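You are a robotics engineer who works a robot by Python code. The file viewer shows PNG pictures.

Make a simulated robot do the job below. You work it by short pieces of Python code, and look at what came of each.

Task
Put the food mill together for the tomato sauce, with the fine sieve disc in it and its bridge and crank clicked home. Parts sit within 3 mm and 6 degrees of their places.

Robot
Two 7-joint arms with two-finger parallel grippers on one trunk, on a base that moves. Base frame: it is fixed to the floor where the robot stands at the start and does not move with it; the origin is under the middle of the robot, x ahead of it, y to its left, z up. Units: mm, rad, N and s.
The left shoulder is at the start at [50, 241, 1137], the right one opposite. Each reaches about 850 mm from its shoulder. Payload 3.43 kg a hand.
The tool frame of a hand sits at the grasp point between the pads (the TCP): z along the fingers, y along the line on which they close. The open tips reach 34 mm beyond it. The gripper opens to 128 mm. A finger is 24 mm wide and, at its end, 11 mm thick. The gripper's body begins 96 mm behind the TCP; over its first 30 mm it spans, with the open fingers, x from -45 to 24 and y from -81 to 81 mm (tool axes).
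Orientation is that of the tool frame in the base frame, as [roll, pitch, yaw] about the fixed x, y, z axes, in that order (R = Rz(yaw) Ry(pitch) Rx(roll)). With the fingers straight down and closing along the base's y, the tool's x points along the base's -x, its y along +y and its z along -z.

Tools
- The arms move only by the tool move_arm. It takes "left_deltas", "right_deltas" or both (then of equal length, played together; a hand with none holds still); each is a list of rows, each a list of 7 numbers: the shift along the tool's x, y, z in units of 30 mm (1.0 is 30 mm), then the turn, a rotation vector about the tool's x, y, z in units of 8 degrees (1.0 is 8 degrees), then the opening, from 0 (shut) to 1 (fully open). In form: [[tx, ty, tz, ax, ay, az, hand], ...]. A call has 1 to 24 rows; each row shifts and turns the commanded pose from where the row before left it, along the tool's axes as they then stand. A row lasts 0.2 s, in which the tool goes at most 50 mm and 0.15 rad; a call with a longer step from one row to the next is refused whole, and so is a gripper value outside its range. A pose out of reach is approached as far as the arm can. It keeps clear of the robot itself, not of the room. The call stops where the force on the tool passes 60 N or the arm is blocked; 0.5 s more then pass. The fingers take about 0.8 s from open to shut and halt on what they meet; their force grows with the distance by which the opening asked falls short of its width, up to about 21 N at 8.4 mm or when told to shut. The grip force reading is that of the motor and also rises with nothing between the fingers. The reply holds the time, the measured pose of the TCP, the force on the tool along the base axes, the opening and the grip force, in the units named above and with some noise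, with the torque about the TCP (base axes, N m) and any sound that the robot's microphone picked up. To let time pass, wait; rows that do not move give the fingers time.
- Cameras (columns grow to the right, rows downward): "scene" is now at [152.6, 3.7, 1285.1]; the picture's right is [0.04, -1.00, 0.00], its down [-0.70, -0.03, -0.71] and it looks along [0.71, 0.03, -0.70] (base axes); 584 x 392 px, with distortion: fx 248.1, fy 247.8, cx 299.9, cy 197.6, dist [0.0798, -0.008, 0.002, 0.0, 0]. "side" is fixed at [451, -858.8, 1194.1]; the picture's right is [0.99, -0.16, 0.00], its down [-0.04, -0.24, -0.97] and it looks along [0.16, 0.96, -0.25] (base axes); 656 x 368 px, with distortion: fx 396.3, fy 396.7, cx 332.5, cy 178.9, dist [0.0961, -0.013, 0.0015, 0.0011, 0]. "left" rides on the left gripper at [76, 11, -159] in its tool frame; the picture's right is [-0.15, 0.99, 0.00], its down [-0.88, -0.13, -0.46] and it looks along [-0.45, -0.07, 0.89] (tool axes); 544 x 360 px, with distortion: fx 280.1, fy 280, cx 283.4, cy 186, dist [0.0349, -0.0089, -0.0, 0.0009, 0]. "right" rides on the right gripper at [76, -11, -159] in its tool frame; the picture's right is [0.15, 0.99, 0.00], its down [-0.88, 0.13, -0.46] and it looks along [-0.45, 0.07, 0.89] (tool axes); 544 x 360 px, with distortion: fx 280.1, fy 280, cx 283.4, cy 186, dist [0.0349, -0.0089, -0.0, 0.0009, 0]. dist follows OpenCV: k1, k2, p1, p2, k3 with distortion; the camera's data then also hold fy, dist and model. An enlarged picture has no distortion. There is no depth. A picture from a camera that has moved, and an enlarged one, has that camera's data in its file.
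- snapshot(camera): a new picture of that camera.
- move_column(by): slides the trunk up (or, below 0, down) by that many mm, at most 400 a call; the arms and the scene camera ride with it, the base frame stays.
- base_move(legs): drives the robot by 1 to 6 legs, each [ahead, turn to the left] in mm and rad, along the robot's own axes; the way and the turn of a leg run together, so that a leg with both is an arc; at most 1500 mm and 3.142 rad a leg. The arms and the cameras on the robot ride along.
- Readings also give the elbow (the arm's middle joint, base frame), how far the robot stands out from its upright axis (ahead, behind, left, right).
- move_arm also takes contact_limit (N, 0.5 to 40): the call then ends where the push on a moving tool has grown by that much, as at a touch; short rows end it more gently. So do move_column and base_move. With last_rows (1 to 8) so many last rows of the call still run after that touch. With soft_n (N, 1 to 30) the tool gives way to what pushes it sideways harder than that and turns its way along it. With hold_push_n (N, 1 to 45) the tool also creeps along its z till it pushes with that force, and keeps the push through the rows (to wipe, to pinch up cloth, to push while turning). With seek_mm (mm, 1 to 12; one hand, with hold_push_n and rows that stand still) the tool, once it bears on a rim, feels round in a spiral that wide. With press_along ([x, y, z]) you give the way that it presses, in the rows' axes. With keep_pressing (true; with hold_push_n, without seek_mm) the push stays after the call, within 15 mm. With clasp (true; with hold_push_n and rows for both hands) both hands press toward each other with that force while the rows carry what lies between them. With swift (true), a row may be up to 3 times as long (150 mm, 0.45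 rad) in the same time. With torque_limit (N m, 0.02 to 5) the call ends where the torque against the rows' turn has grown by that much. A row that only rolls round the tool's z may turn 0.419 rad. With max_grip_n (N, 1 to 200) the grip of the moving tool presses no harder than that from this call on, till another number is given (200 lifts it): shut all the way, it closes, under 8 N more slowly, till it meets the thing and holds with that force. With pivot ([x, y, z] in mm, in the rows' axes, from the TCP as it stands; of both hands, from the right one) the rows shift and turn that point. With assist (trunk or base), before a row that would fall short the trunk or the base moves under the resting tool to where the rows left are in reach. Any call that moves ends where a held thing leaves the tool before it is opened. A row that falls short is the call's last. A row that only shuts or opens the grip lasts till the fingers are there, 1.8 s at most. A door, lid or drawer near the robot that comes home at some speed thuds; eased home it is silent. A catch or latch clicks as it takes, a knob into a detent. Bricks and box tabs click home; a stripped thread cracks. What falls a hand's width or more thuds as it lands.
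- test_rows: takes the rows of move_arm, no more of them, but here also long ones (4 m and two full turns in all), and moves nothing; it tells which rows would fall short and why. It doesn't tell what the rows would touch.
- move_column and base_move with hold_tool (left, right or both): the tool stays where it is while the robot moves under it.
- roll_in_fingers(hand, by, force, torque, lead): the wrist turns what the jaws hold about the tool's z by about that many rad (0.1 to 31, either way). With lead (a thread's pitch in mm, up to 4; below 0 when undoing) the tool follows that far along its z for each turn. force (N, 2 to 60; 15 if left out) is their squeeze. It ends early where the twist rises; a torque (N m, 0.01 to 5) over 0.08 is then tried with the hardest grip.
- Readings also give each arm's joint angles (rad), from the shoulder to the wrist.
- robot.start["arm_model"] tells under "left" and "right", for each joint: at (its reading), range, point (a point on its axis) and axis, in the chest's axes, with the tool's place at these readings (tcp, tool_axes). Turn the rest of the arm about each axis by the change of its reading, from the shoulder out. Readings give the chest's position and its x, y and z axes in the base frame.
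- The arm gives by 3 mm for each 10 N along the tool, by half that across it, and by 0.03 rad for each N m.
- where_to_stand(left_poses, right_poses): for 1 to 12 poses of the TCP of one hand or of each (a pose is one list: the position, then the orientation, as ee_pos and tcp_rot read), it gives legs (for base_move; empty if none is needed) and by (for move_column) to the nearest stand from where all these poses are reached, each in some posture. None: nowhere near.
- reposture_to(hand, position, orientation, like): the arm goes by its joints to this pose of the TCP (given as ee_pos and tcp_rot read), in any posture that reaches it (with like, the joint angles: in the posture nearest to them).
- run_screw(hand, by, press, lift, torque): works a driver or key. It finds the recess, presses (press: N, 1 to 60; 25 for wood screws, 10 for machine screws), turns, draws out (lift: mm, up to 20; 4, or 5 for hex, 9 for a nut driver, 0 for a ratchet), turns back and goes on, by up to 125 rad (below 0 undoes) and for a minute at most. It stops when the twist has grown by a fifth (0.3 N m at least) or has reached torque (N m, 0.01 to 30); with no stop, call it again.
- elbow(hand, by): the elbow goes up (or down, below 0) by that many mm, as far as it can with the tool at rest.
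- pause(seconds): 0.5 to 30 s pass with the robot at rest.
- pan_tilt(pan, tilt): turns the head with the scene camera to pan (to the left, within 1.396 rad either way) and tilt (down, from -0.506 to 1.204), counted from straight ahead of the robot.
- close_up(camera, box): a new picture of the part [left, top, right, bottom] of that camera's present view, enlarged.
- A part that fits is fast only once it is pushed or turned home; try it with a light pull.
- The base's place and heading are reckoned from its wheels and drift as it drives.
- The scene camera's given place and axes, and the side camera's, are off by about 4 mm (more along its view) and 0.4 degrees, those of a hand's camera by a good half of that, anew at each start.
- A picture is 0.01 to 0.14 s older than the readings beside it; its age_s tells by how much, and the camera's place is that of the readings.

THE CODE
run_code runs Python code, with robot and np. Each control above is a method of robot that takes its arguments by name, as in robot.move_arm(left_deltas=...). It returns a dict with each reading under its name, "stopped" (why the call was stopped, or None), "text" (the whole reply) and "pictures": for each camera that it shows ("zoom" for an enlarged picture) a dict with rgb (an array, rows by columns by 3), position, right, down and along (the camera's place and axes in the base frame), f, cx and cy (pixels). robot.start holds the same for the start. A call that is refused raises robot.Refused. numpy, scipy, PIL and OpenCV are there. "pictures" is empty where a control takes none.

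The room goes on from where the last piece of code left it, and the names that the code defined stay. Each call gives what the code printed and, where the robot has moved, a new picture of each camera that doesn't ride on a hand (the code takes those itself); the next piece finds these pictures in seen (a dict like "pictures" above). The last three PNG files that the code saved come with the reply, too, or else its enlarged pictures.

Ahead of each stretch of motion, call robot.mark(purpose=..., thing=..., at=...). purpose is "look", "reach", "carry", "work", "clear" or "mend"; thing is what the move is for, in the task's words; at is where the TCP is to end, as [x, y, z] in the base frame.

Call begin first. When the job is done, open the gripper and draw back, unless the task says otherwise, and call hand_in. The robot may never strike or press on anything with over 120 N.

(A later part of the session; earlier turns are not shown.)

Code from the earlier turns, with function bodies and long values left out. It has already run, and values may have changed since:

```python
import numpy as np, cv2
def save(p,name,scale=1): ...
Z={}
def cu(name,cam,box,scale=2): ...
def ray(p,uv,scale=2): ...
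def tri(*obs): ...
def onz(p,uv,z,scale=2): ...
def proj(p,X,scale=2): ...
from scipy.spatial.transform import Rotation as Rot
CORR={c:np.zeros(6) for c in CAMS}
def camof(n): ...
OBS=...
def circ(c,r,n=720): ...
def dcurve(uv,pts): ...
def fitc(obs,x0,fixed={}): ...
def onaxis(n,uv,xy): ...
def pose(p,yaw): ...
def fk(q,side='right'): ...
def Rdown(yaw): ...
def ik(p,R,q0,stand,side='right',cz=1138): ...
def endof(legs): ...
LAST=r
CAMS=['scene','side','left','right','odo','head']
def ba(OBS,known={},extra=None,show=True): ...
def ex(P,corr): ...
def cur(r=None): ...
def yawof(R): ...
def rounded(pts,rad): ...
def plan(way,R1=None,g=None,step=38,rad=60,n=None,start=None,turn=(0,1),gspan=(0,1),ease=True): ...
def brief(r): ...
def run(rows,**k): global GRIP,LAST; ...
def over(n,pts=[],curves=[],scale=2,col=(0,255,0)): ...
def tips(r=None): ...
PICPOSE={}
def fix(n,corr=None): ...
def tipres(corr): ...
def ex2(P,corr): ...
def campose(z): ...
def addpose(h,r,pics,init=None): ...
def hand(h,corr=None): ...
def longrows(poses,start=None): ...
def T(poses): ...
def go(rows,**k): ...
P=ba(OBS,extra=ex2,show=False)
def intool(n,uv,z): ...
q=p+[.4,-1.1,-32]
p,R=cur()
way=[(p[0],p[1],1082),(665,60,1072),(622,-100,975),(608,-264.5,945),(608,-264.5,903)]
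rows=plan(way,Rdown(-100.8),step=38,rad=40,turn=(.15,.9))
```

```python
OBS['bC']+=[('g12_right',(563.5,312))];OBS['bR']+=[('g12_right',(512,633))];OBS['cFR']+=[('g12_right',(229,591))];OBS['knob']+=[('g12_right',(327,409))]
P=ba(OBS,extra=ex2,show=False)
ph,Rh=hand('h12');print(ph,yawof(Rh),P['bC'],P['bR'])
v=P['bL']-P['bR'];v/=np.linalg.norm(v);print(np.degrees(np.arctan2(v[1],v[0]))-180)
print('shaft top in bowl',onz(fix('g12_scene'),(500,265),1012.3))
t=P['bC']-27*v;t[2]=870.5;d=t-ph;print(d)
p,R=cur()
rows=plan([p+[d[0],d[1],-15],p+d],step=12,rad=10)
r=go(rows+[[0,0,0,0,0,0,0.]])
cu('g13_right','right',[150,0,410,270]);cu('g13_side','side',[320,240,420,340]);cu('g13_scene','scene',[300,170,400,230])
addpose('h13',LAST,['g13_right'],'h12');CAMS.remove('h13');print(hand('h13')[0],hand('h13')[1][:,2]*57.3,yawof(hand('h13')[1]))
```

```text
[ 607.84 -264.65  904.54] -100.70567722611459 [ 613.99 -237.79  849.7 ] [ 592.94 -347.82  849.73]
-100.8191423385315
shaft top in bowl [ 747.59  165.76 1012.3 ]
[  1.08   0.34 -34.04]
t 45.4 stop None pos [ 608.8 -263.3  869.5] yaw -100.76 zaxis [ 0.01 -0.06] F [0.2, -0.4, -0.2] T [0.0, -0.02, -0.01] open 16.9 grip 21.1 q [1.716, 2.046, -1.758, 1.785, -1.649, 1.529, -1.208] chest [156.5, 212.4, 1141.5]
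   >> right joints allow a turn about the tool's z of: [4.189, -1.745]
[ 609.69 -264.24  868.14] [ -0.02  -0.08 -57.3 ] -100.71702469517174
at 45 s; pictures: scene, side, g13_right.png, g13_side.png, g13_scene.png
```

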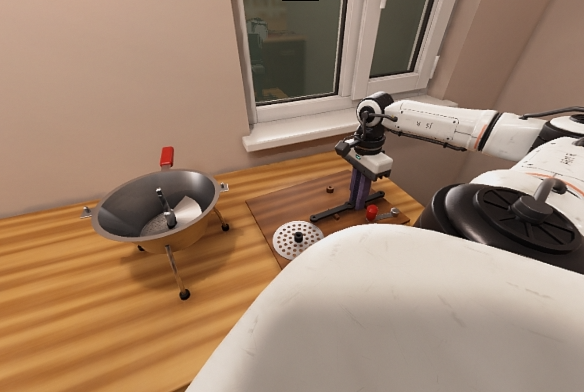

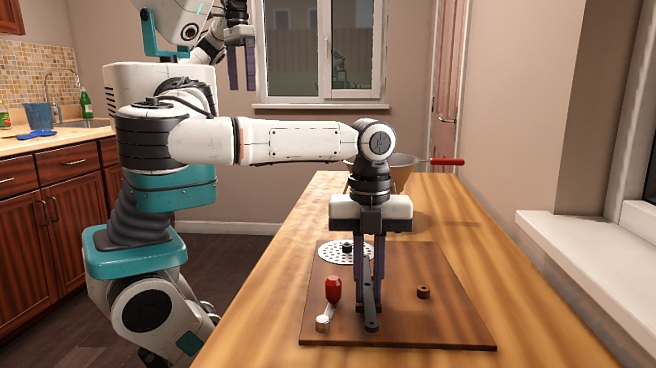

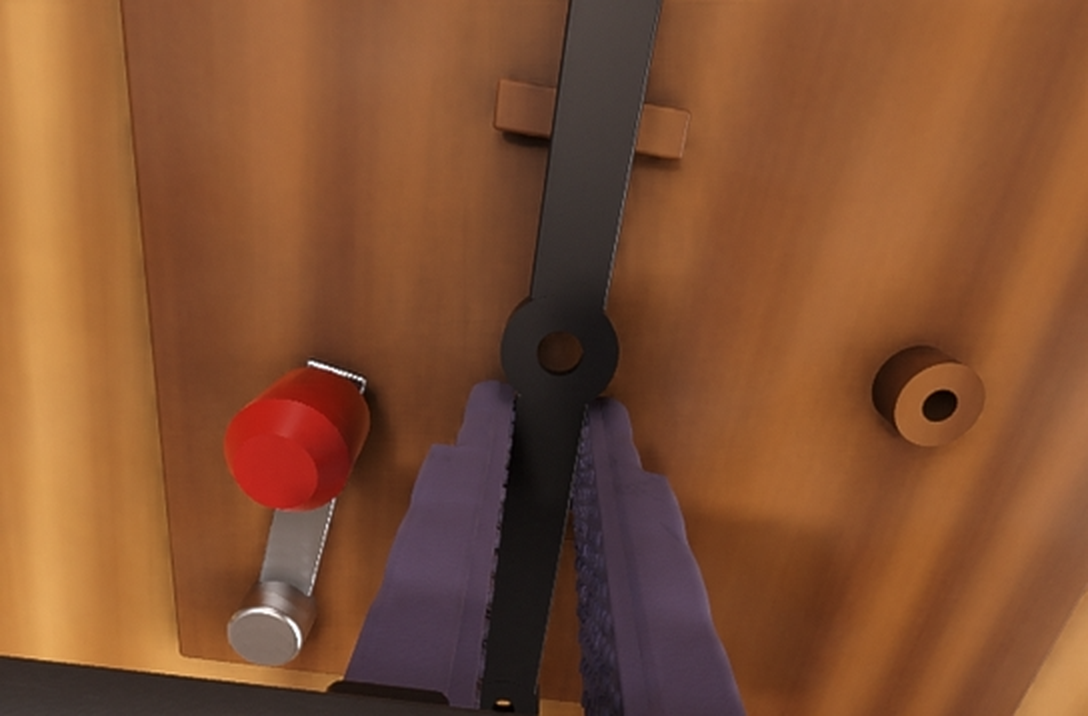

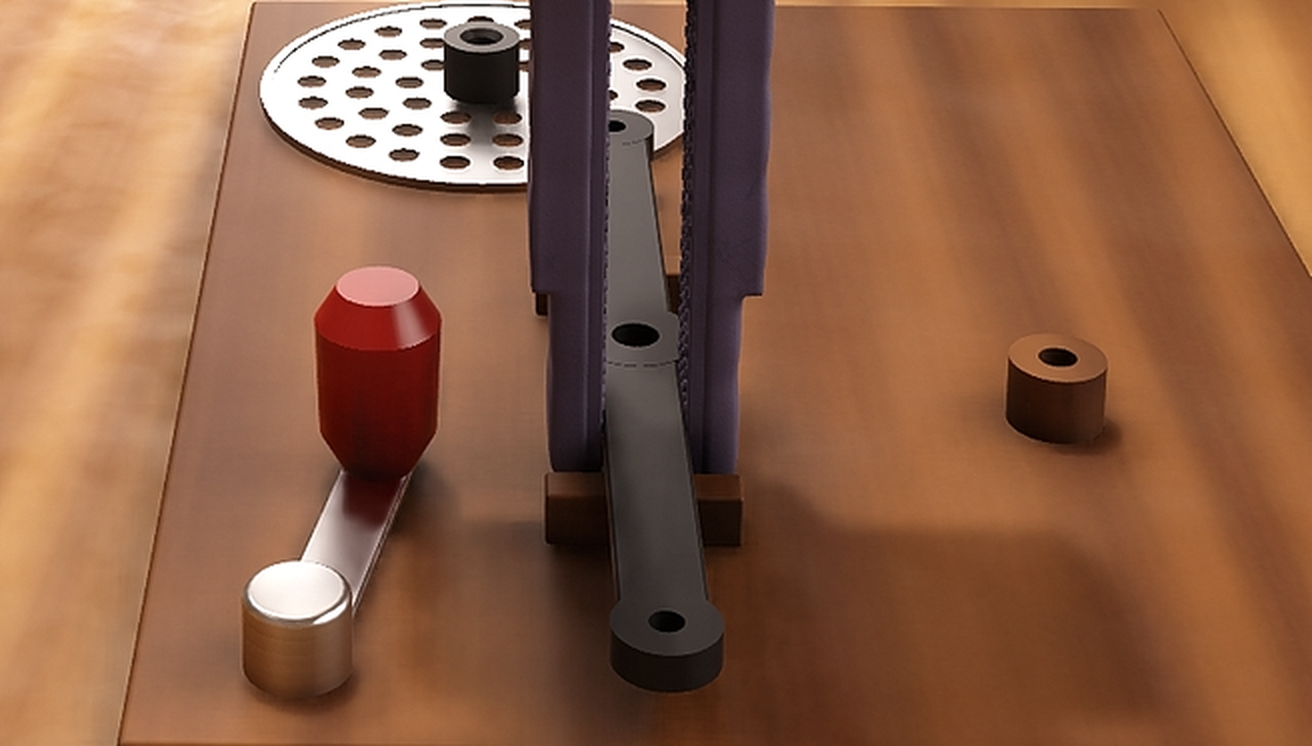

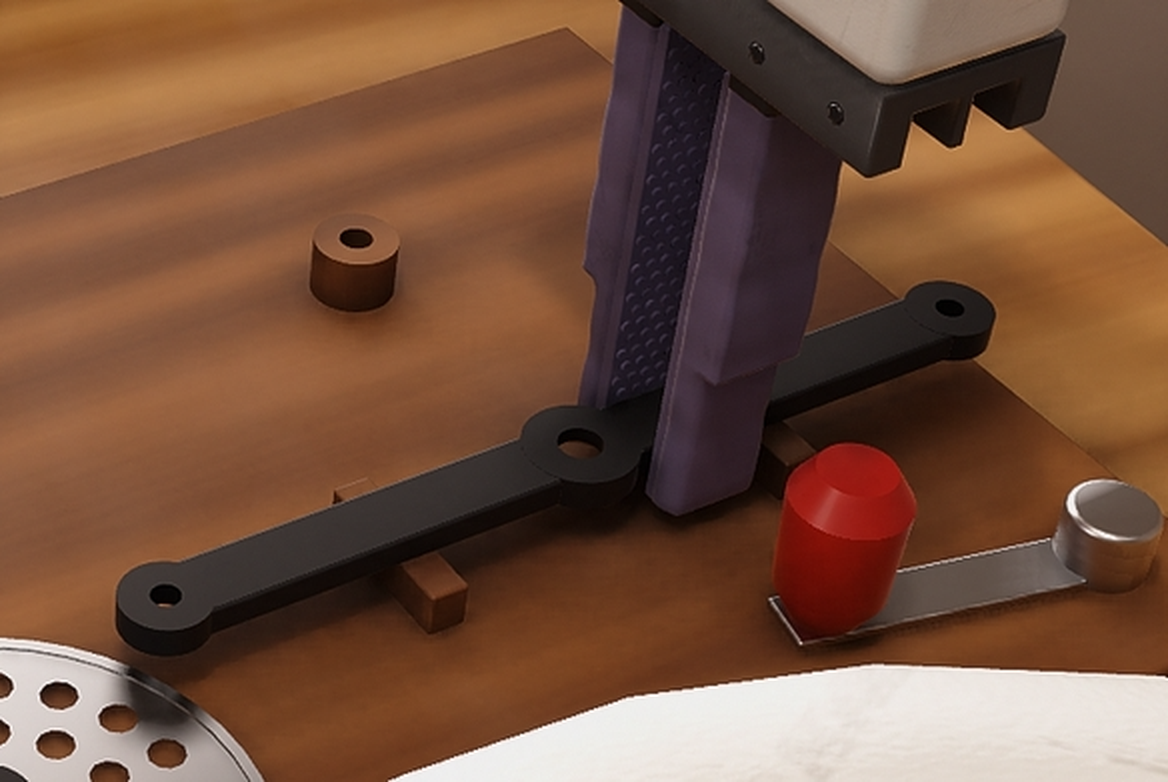

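```python
print(intool('g13_right',(560,353),19),intool('g13_right',(504,705),19))
C=(P['pinF']+P['pinN']+P['pinFb']+P['pinNb'])/4
w=P['pinF']+P['pinFb']-P['pinN']-P['pinNb'];YB=np.degrees(np.arctan2(w[1],w[0]))-180;print(C,YB)
p,R=cur()
way=[(p[0],p[1],945),(610,-150,1010),(640,-50,1072),(737.5,142,1072),(737.5,142,1046)]
rows=plan(way,Rdown(YB),step=32,rad=40,turn=(.2,.9));print(len(rows))
def poses(rows):
    p,R=cur();out=[]
    for a in rows:
        p=p+R@np.array(a[:3])*30;R=R@Rot.from_rotvec(np.radians(np.array(a[3:6])*8)).as_matrix();out.append((p,R))
    return out
for a,Q in poses(rows):
    e=a+Q@[150,0,27];print(e.round(),round(np.linalg.norm(e[:2]-C[:2])),end=' | ')
print(robot.test_rows(right_deltas=rows)['text'])
assert all((a+Q@[150,0,27])[2]>1015 or np.linalg.norm((a+Q@[150,0,27])[:2]-C[:2])>140 for a,Q in poses(rows))
robot.mark(purpose='carry',thing='bridge',at=[737,142,1017])
r=go(rows)
cu('g14_right','right',[240,95,330,165]);cu('g14_side','side',[330,128,440,190]);cu('g14_scene','scene',[65,145,240,250])
addpose('h14',LAST,['g14_right'],'h10');print(hand('h14')[0],hand('h14')[1][:,2]*57.3,yawof(hand('h14')[1]))
```

```text
[26.47 -0.09 19.  ] [-83.78  -0.08  19.  ]
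[747.31 167.68 995.79] -109.13999673827188
20
[ 637. -116.  852.] 304 | [ 637. -116.  874.] 304 | [ 637. -112.  903.] 300 | [637. -95. 928.] 285 | [638. -69. 945.] 261 | [640. -44. 960.] 237 | [643. -18. 975.] 213 | [648.   8. 990.] 188 | [ 657.   33. 1006.] 163 | [ 666.   57. 1021.] 137 | [ 676.   82. 1035.] 111 | [ 688.  109. 1043.] 83 | [ 703.  135. 1045.] 55 | [ 719.  162. 1045.] 29 | [ 734.  189. 1045.] 25 | [ 749.  215. 1045.] 47 | [ 765.  241. 1045.] 76 | [ 779.  268. 1042.] 105 | [ 786.  282. 1029.] 121 | [ 787.  284. 1019.] 123 | every row is in reach
t 50.8 stop None pos [ 738.1  141.8 1045.6] yaw -109.18 zaxis [ 0.01 -0.07] F [-0.5, -0.5, -1.2] T [0.02, 0.0, 0.01] open 16.9 grip 21.2 q [-0.747, 2.435, 0.752, 1.491, -0.96, 1.445, -0.316] chest [156.7, 211.1, 1138.4]
   >> right joints allow a turn about the tool's z of: [3.316, -2.793]
[ 739.4   141.69 1043.64] [ -0.09  -0.17 -57.3 ] -109.11871668311329
at 51 s; pictures: scene, side, g14_right.png, g14_side.png, g14_scene.png
```

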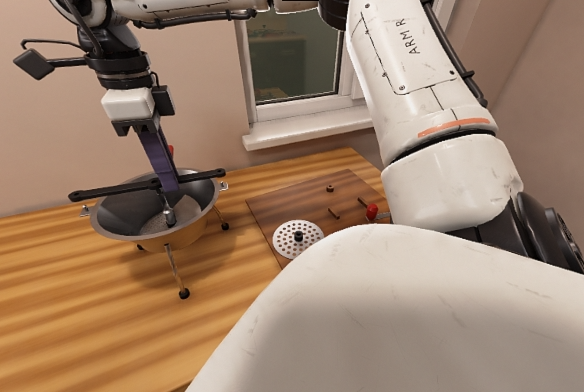

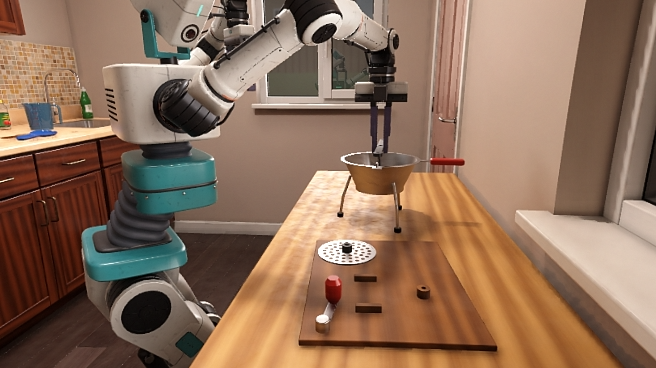

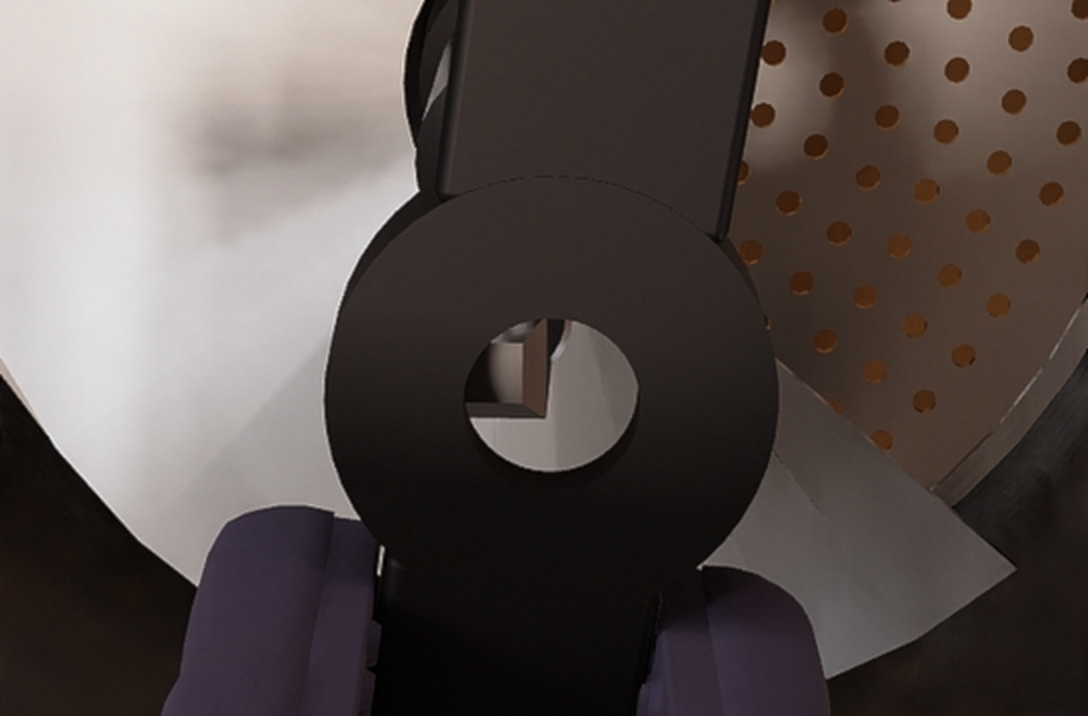

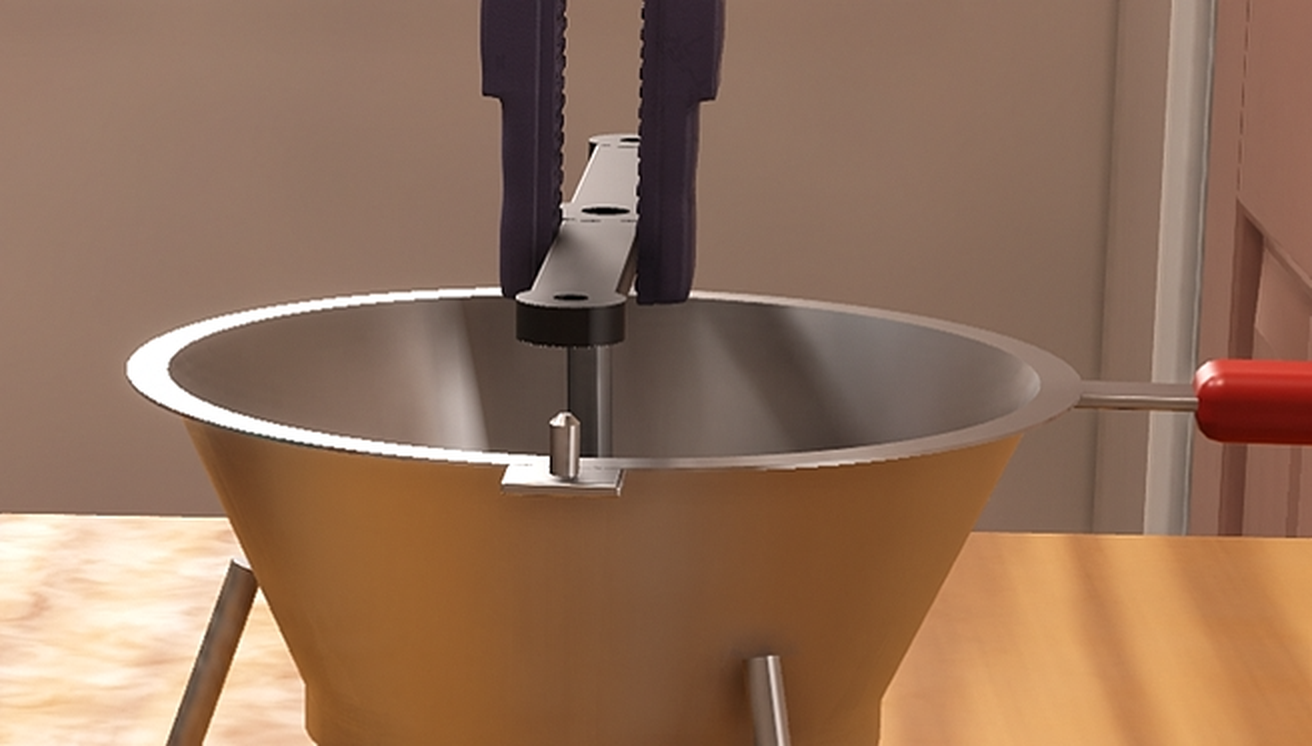

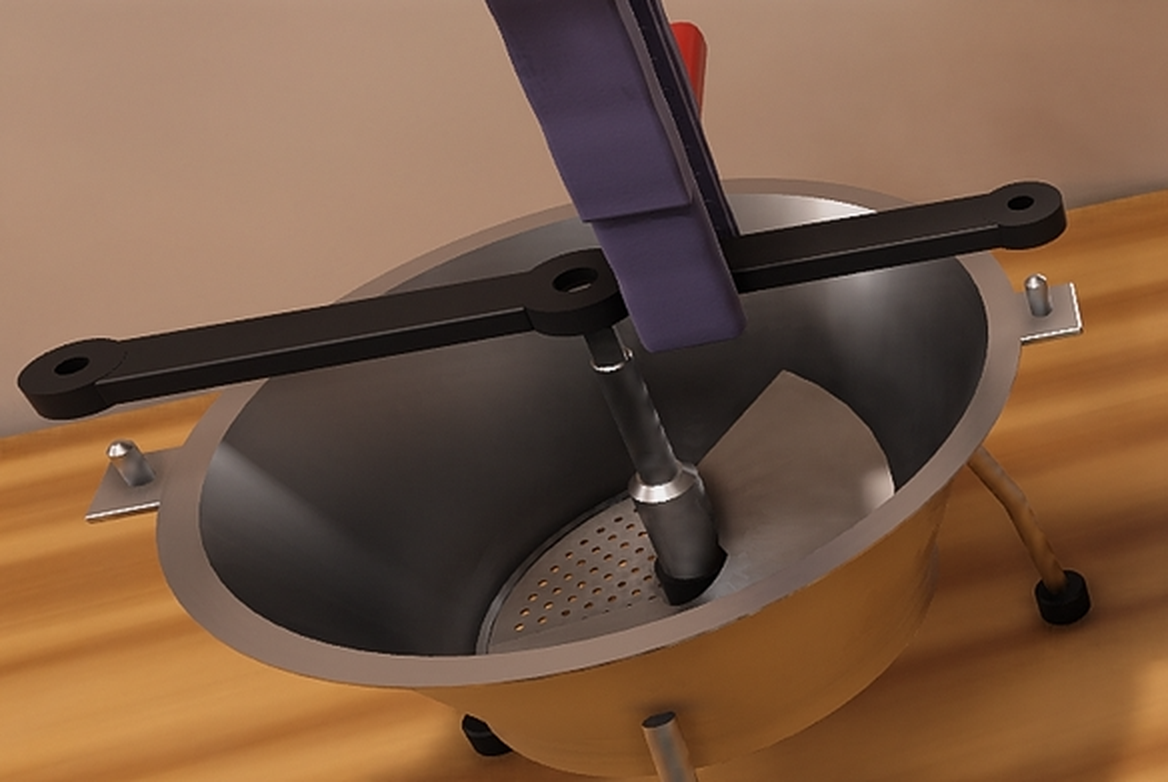

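```python
ph,Rh=hand('h14')
a=intool('g14_right',(551,403),19);b=intool('g14_right',(495,373),ph[2]-1012.3);print('hole',a,'shaft',b,'world',ph+Rh@a,ph+Rh@b)
print('near hole',tri((fix('g14_scene'),(1020.5,203)),(fix('g14_side'),(571,297))))
print('mid hole',tri((fix('g14_scene'),(575,279)),(fix('g14_side'),(605,210))))
print('far hole',tri((fix('g14_scene'),(72,365)),(fix('g14_side'),(633,140))))
print('near pin',tri((fix('g14_scene'),(1036,276)),(fix('g14_side'),(565,413))),P['pinN'])
print('far pin',onz(fix('g14_scene'),(119,444),P['pinF'][2]),P['pinF'])
print('shoulder',onz(fix('g14_scene'),(612,359),998.5))
print('shaft side',onaxis('g14_side',(590,360),ph+Rh@b), proj(fix('g14_side'),ph+Rh@b))
cu('g14b_right','right',[120,0,440,280]);PICPOSE['g14b_right']='h14';over('g14b_right',[P['pinN'],P['pinNb'],P['pinF'],P['pinFb']],[circ([C[0],C[1],989.5],97.4)])
```

```text
hole [26.14 -0.1  19.  ] shaft [23.93 -3.37 31.34] world [ 747.84  166.36 1024.56] [ 744.01  165.31 1012.22]
near hole (array([ 710.8,   60.7, 1025.8]), [0.2, 0.2])
mid hole (array([ 747.5,  166.5, 1025.9]), [0.2, 0.2])
far hole (array([ 784.2,  272.1, 1025.8]), [0.1, 0.1])
near pin (array([ 710.3,   61.4, 1002. ]), [0.3, 0.3]) [ 710.37   61.57 1001.78]
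far pin [ 783.09  273.08 1001.77] [ 783.99  273.49 1001.77]
shoulder [748.64 166.   998.5 ]
shaft side (np.float64(992.5), np.float64(0.7)) [589.57 272.34]
at 51 s; pictures: g14b_right.png
```

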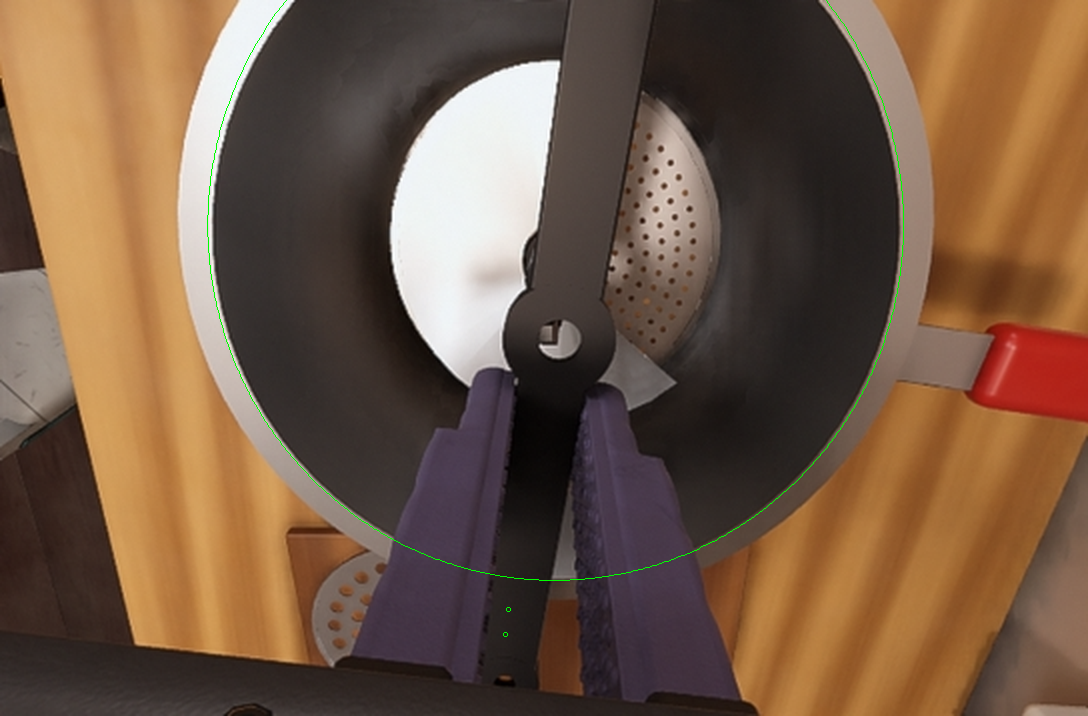

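```python
p,R=cur()
way=[p+[-3.3,-.9,-3],p+[-3.3,-.9,-10],p+[-.5,1.0,-12.5]]
rows=plan(way,step=2.2,rad=1,ease=False)
r=go(rows,contact_limit=4)
cu('g15_right','right',[240,95,330,165]);cu('g15_side','side',[330,128,440,190]);cu('g15_scene','scene',[65,145,240,250])
addpose('h15',LAST,['g15_right'],'h10');CAMS.remove('h15');print(hand('h15')[0],hand('h15')[1][:,2]*57.3,yawof(hand('h15')[1]),hand('h15')[0]-hand('h14')[0])
```

```text
t 52.7 stop None pos [ 738.3  142.8 1033.2] yaw -109.18 zaxis [-0.05 -0.04] F [-0.6, -0.5, -0.3] T [-0.02, -0.02, 0.03] open 16.9 grip 21.2 q [-0.763, 2.435, 0.742, 1.504, -0.967, 1.417, -0.309] chest [156.7, 211.2, 1138.4]
   >> right joints allow a turn about the tool's z of: [3.316, -2.793]
[ 740.89  144.17 1033.06] [ -0.11  -0.25 -57.3 ] -109.16330482436857 [  1.48   2.48 -10.58]
at 53 s; pictures: scene, side, g15_right.png, g15_side.png, g15_scene.png
```

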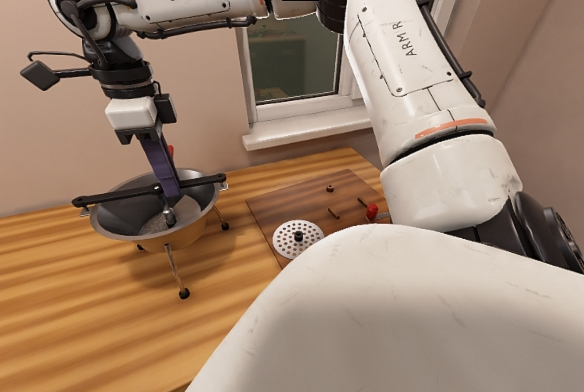

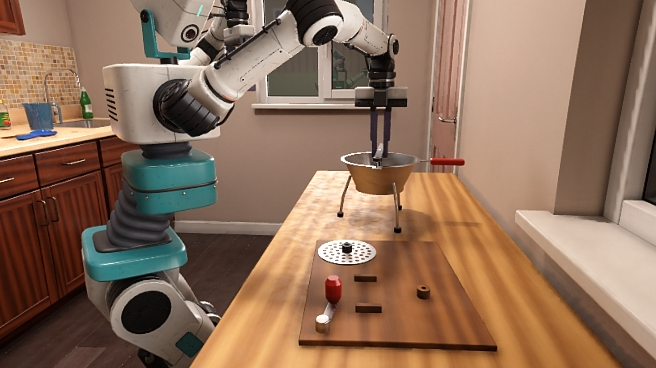

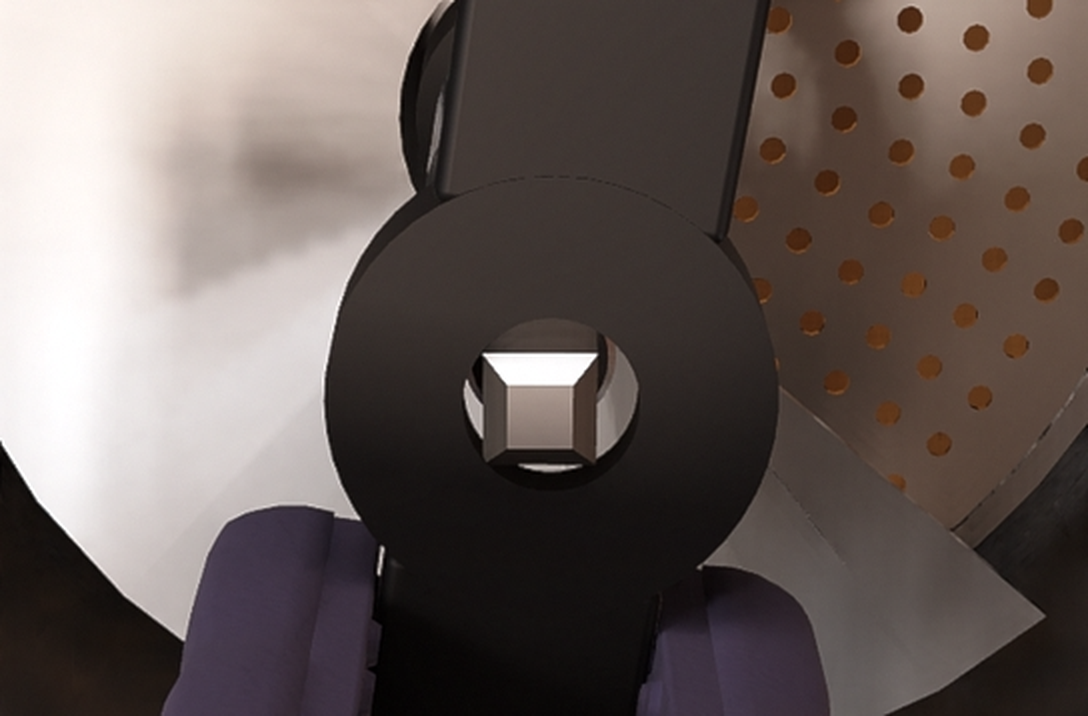

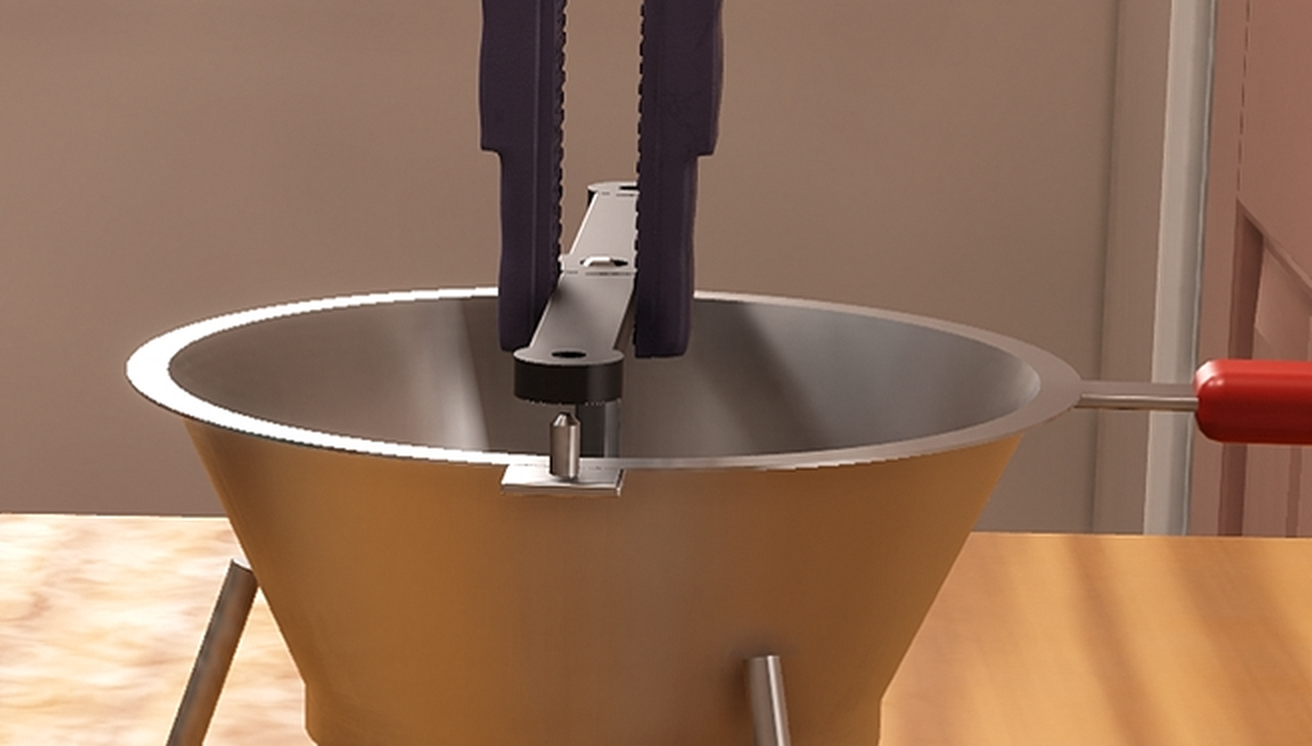

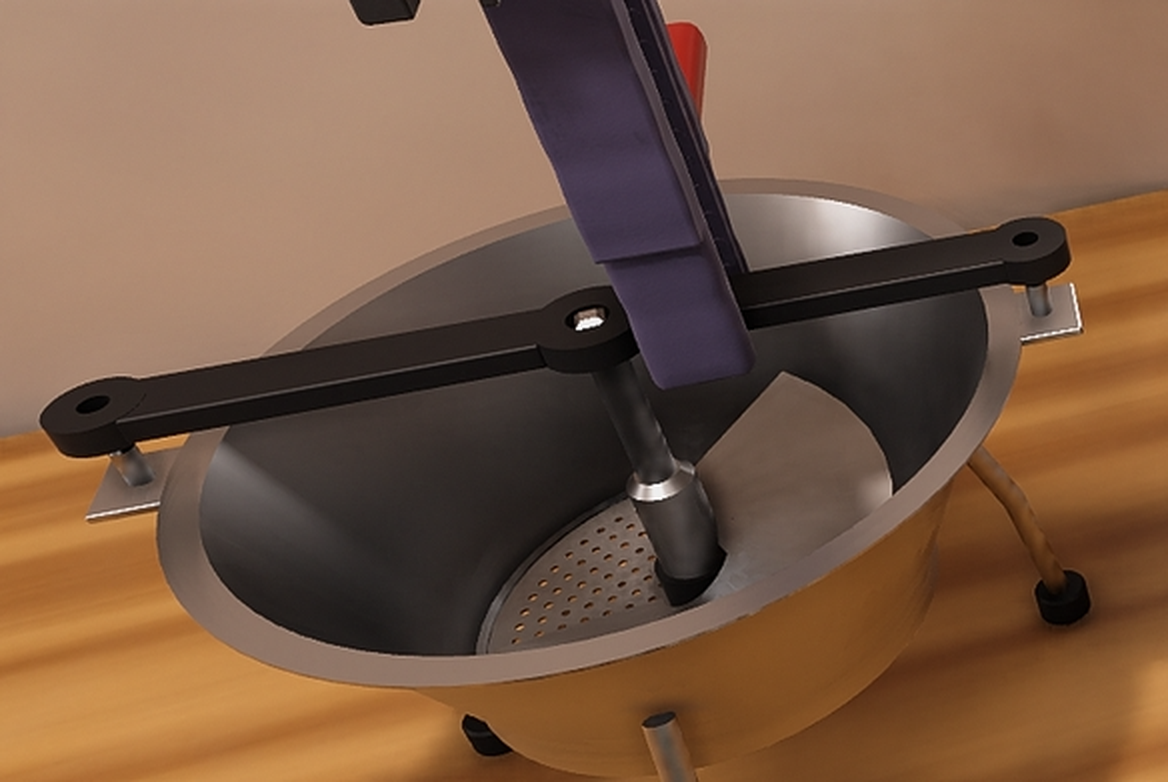

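```python
print(Z['g15_scene']['position'],Z['g14_scene']['position'],Z['g15_scene']['along']*100,Z['g14_scene']['along']*100)
print('near hole',tri((fix('g14_scene'),(1025,239)),(fix('g14_side'),(568.5,354.5))))
print('mid hole',tri((fix('g14_scene'),(587.5,316)),(fix('g14_side'),(603.5,262))))
print('far hole',tri((fix('g14_scene'),(92,404)),(fix('g14_side'),(632,187.5))))
for i in range(4): print(campose(robot.close_up(camera='right',box=[240,95,330,165])['pictures']['zoom'])[0])
cu('g15b_side','side',[355,140,405,172]);
```

```text
[ 288.4  187.2 1293.7] [ 288.5  187.1 1293.7] [ 61.06 -48.16 -62.86] [ 61.06 -48.16 -62.87]
near hole (array([ 711. ,   61.7, 1014. ]), [0.1, 0.1])
mid hole (array([ 747.7,  167.3, 1014.1]), [0.1, 0.1])
far hole (array([ 784.7,  273.3, 1013.9]), [0.1, 0.1])
[ 740.18  144.93 1033.82]
[ 740.18  144.93 1033.82]
[ 740.18  144.93 1033.82]
[ 740.18  144.93 1033.82]
at 53 s; pictures: g15b_side.png
```

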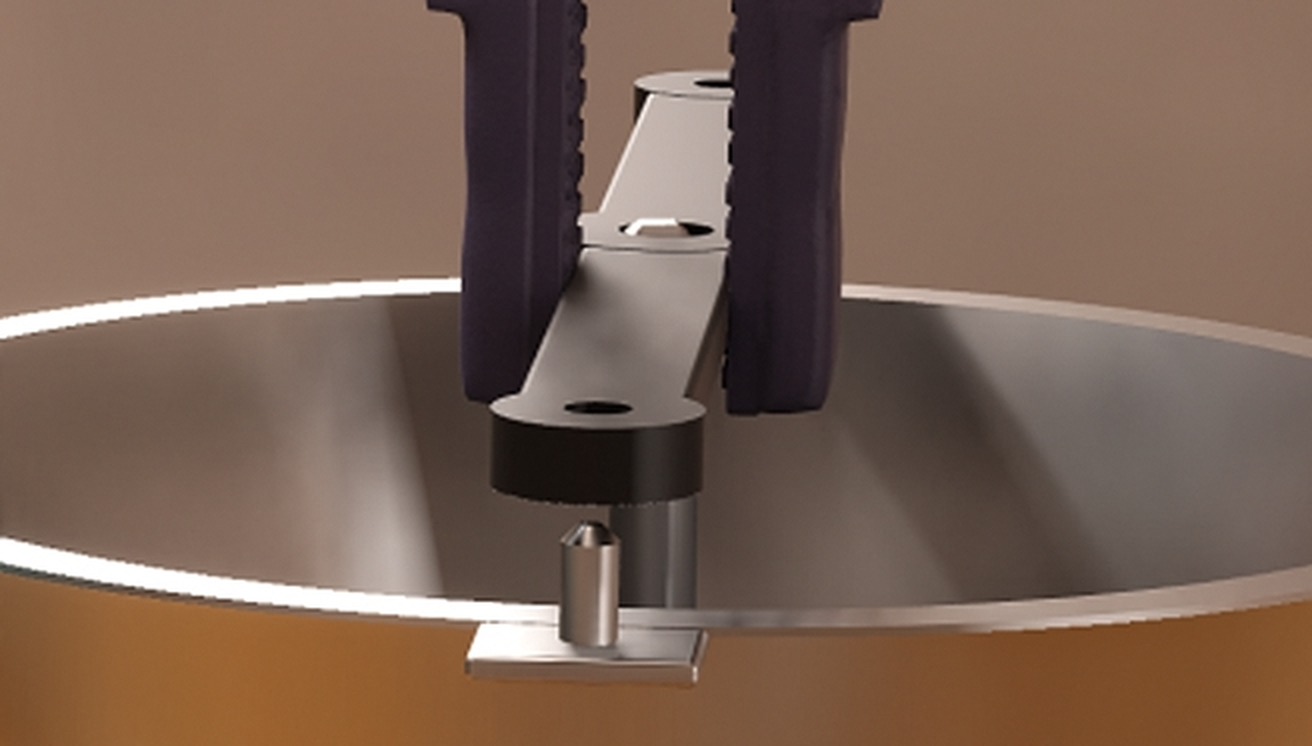

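```python
p,R=cur()
robot.mark(purpose='work',thing='bridge',at=[738,143,1016])
rows=plan([p+[-.6,0,-2],p+[-.6,0,-19]],step=2.0,rad=1,ease=False)
r=go(rows,contact_limit=7)
cu('g16b_side','side',[355,140,405,172]);cu('g16_scene','scene',[65,145,240,250])
```

```text
t 55.5 stop stopped in row 10 (right hand): the force on the tool changed by as much as was asked; the commanded pose now lies on the row's line, as far along as the tool got pos [ 738.1  143.9 1018.7] yaw -109.18 zaxis [ 0.03 -0.01] F [0.8, -1.2, 0.2] T [0.03, -0.01, 0.0] open 16.9 grip 21.3 q [-0.778, 2.429, 0.728, 1.529, -0.981, 1.377, -0.298] chest [156.6, 211.2, 1138.4]
   >> right joints allow a turn about the tool's z of: [3.316, -2.793]
   >> heard: snap
   >> stopped in row 10 (right hand): the force on the tool changed by as much as was asked; the commanded pose now lies on the row's line, as far along as the tool got
at 56 s; pictures: scene, side, g16b_side.png, g16_scene.png
```

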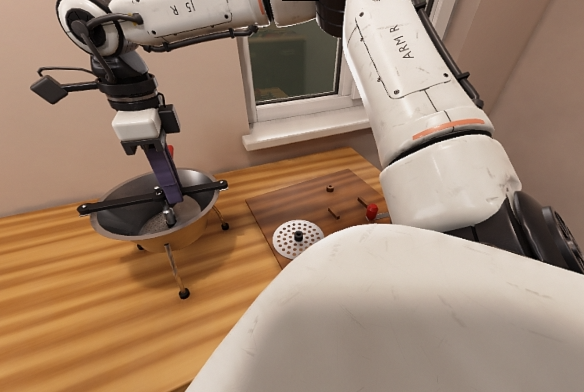

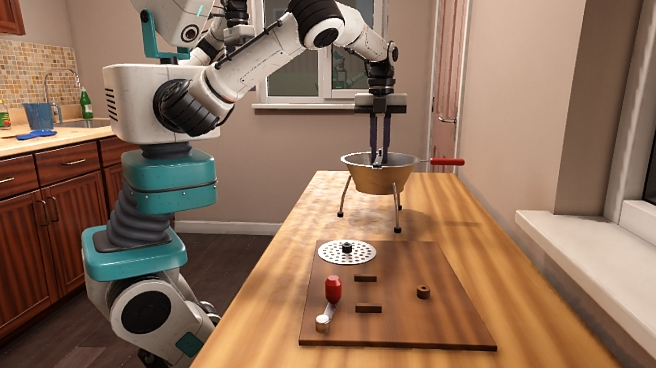

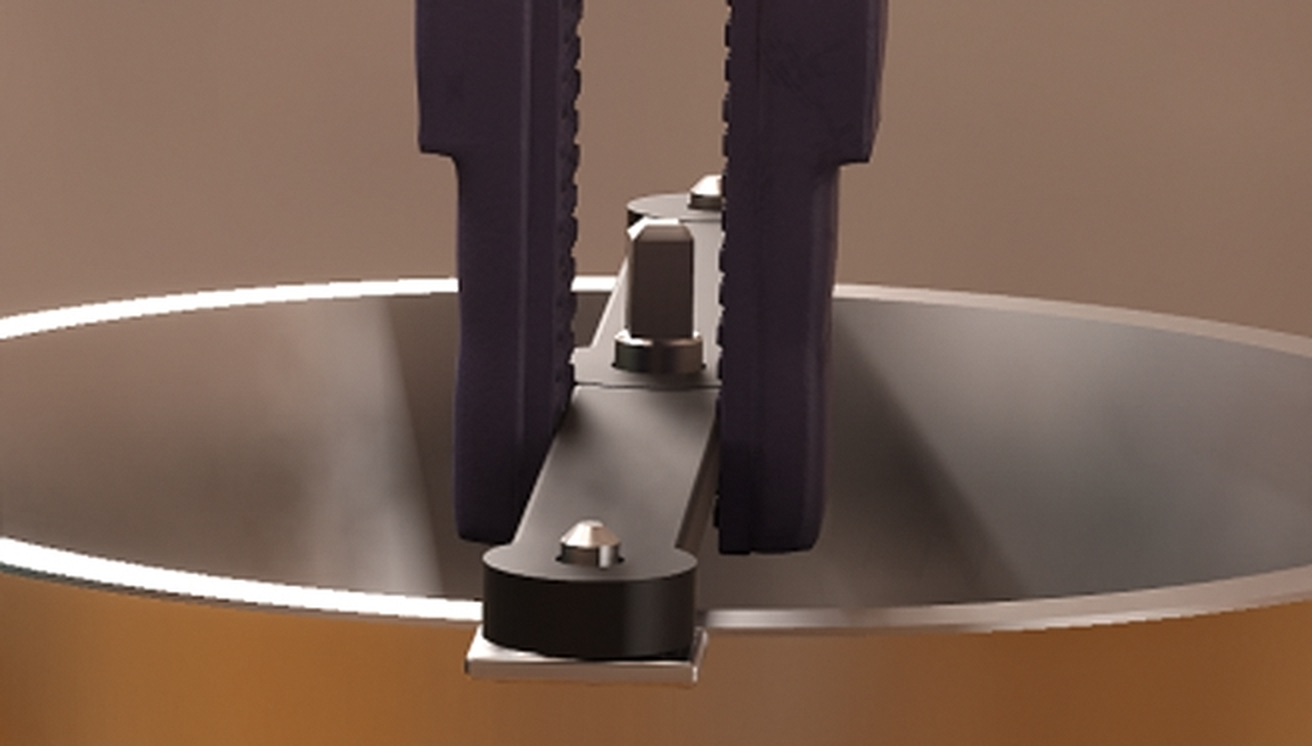

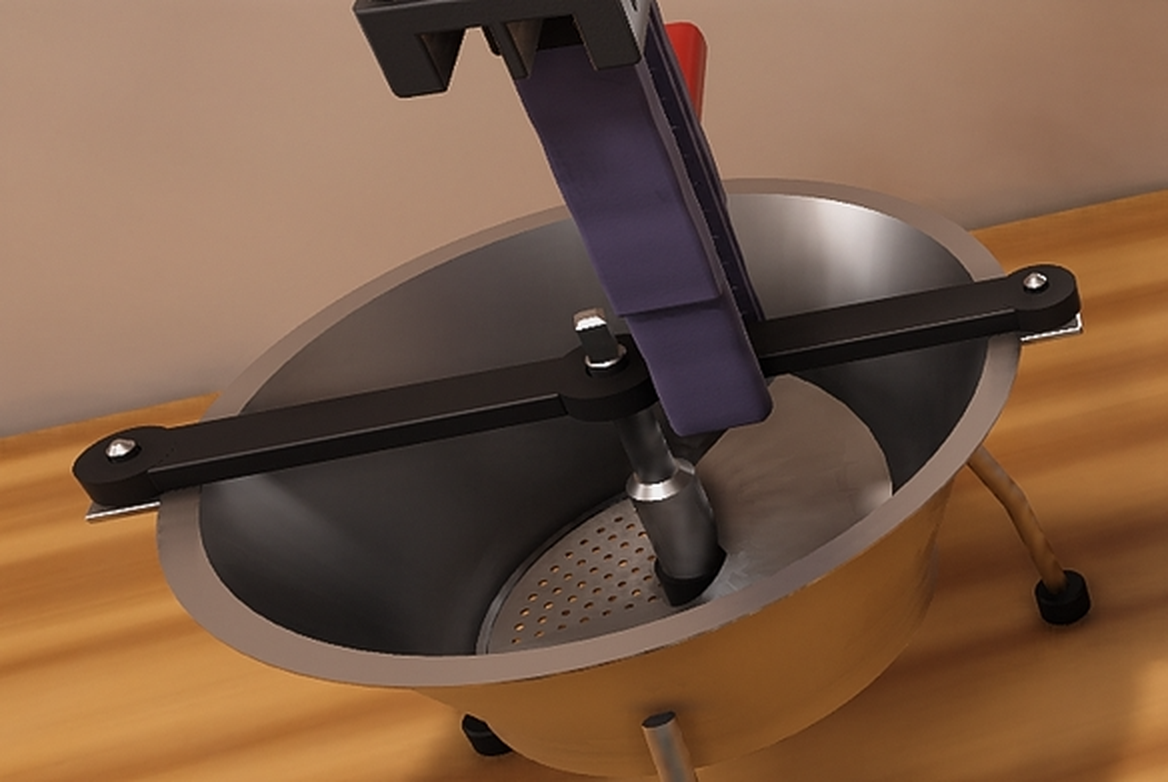

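```python
robot.mark(purpose='work',thing='bridge',at=[738,144,1020])
r=run([[0,0,-.6/30,0,0,0,0.]]*6,contact_limit=3)
cu('g17b_side','side',[355,140,405,172]);cu('g17_right','right',[240,95,330,165]);addpose('h17',LAST,['g17_right'],'h10');CAMS.remove('h17')
```

```text
t 56.9 stop stopped in row 4 (right hand): the force on the tool changed by as much as was asked; the commanded pose now lies on the row's line, as far along as the tool got pos [ 738.2  143.9 1018.7] yaw -109.18 zaxis [ 0.03 -0.01] F [0.3, 0.1, -0.8] T [0.01, 0.02, 0.01] open 16.9 grip 20.7 q [-0.778, 2.429, 0.728, 1.529, -0.981, 1.377, -0.298] chest [156.6, 211.1, 1138.5]
   >> right joints allow a turn about the tool's z of: [3.316, -2.793]
   >> stopped in row 4 (right hand): the force on the tool changed by as much as was asked; the commanded pose now lies on the row's line, as far along as the tool got
at 57 s; pictures: scene, side, g17b_side.png, g17_right.png
```

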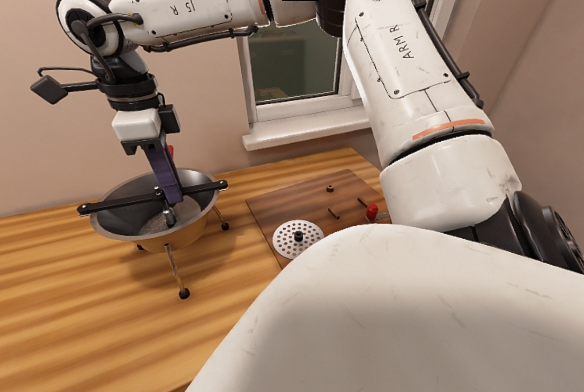

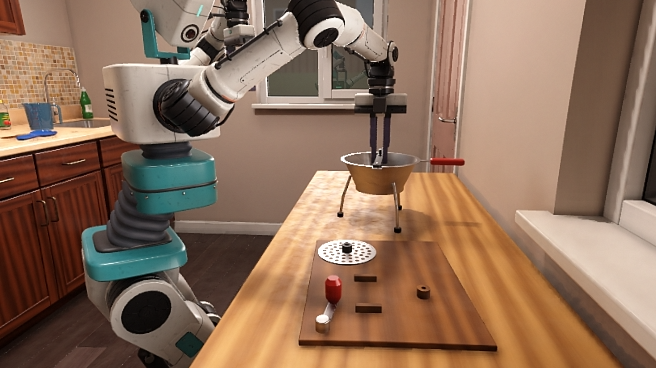

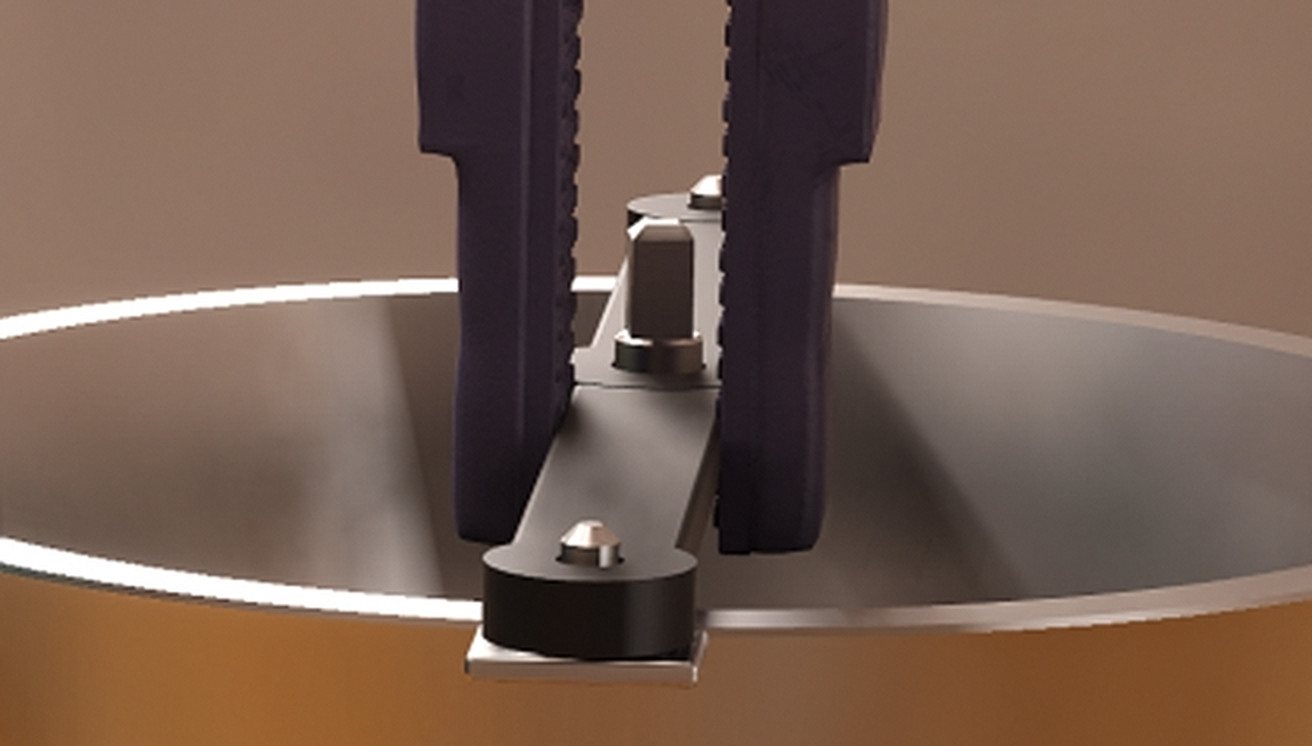

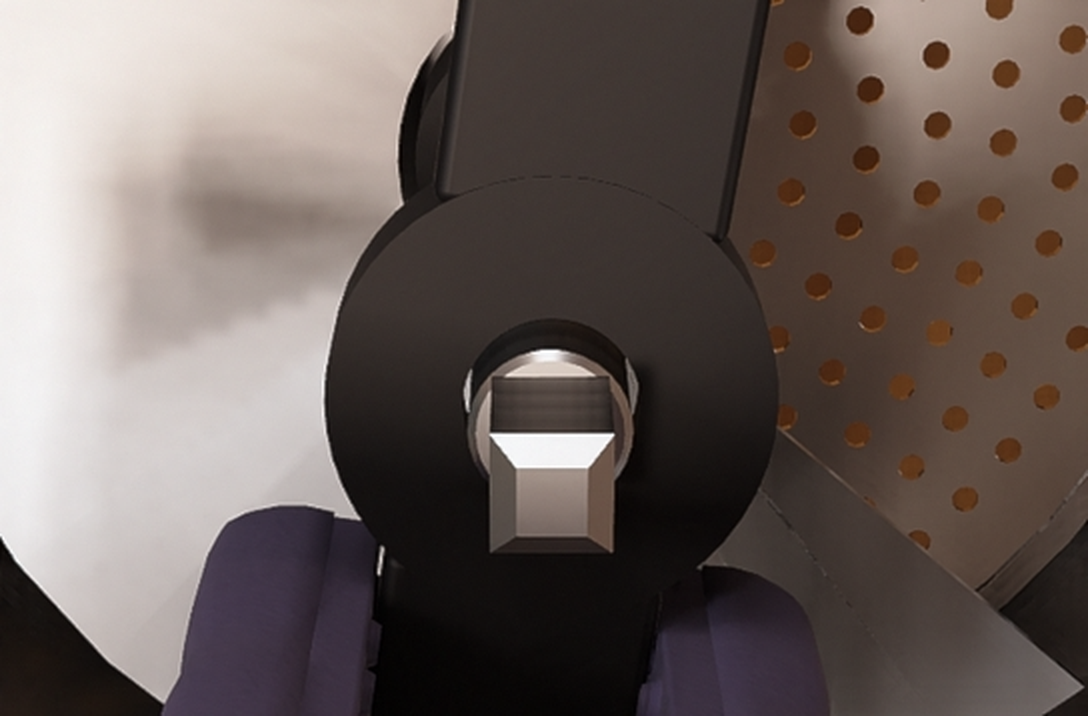

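```python
zt=5.5
cs=[intool('g17_right',uv,zt) for uv in [(489,433),(616,432.5),(613,552.5),(490,553)]]
print(np.round(cs,2))
ang=[]
for i in range(4):
    e=cs[(i+1)%4]-cs[i];e=cur()[1]@e;ang.append((np.degrees(np.arctan2(e[1],e[0]))+45)%90-45)
print(ang,np.mean(ang));SQ=np.mean(ang)
SQT=np.mean(cs,0);print(SQT,'in reading frame',cur()[0]+cur()[1]@SQT);SQR=cur()[0]+cur()[1]@SQT
ST=tri((fix('g14_scene'),(589,315)),(fix('g17b_side'),(660,221)));print('top',ST)
print('shoulder',onaxis('g17b_side',(658,337),ST[0]))
k=P['knob']-P['chub'];YC=np.degrees(np.arctan2(k[1],k[0]))-180;print(P['chub'],P['knob'],YC)
e=onz(fix('crank_right'),(787,360),832)-onz(fix('crank_right'),(438,189),832);print(np.degrees(np.arctan2(e[1],e[0]))-180)
p,R=cur()
way=[(p[0],p[1],1072),(650,30,1065),(575,-130,975),(525,-320.5,945),(525,-320.5,897)]
GRIP=.3
rows=plan(way,Rdown(YC),step=38,rad=40,turn=(.15,.9));print(len(rows));GRIP=0.
print(robot.test_rows(right_deltas=rows)['text'])
```

```text
[[27.88 -4.06  5.5 ]
 [28.98  3.09  5.5 ]
 [21.86  4.09  5.5 ]
 [20.76 -2.97  5.5 ]]
[np.float64(-10.374190484745135), np.float64(-11.167091991727744), np.float64(-10.365619260185497), np.float64(-10.470924723951484)] -10.594456615152465
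[24.87  0.04  5.5 ] in reading frame [ 746.41  167.38 1013.2 ]
top (array([ 747. ,  166.9, 1014.8]), [0.2, 0.2])
shoulder (np.float64(1001.6), np.float64(0.2))
[ 525.38 -320.8   846.56] [ 552.28 -254.22  875.64] -111.99869280012125
-112.24692635985909
19
every row is in reach
at 57 s; pictures: scene, side
```

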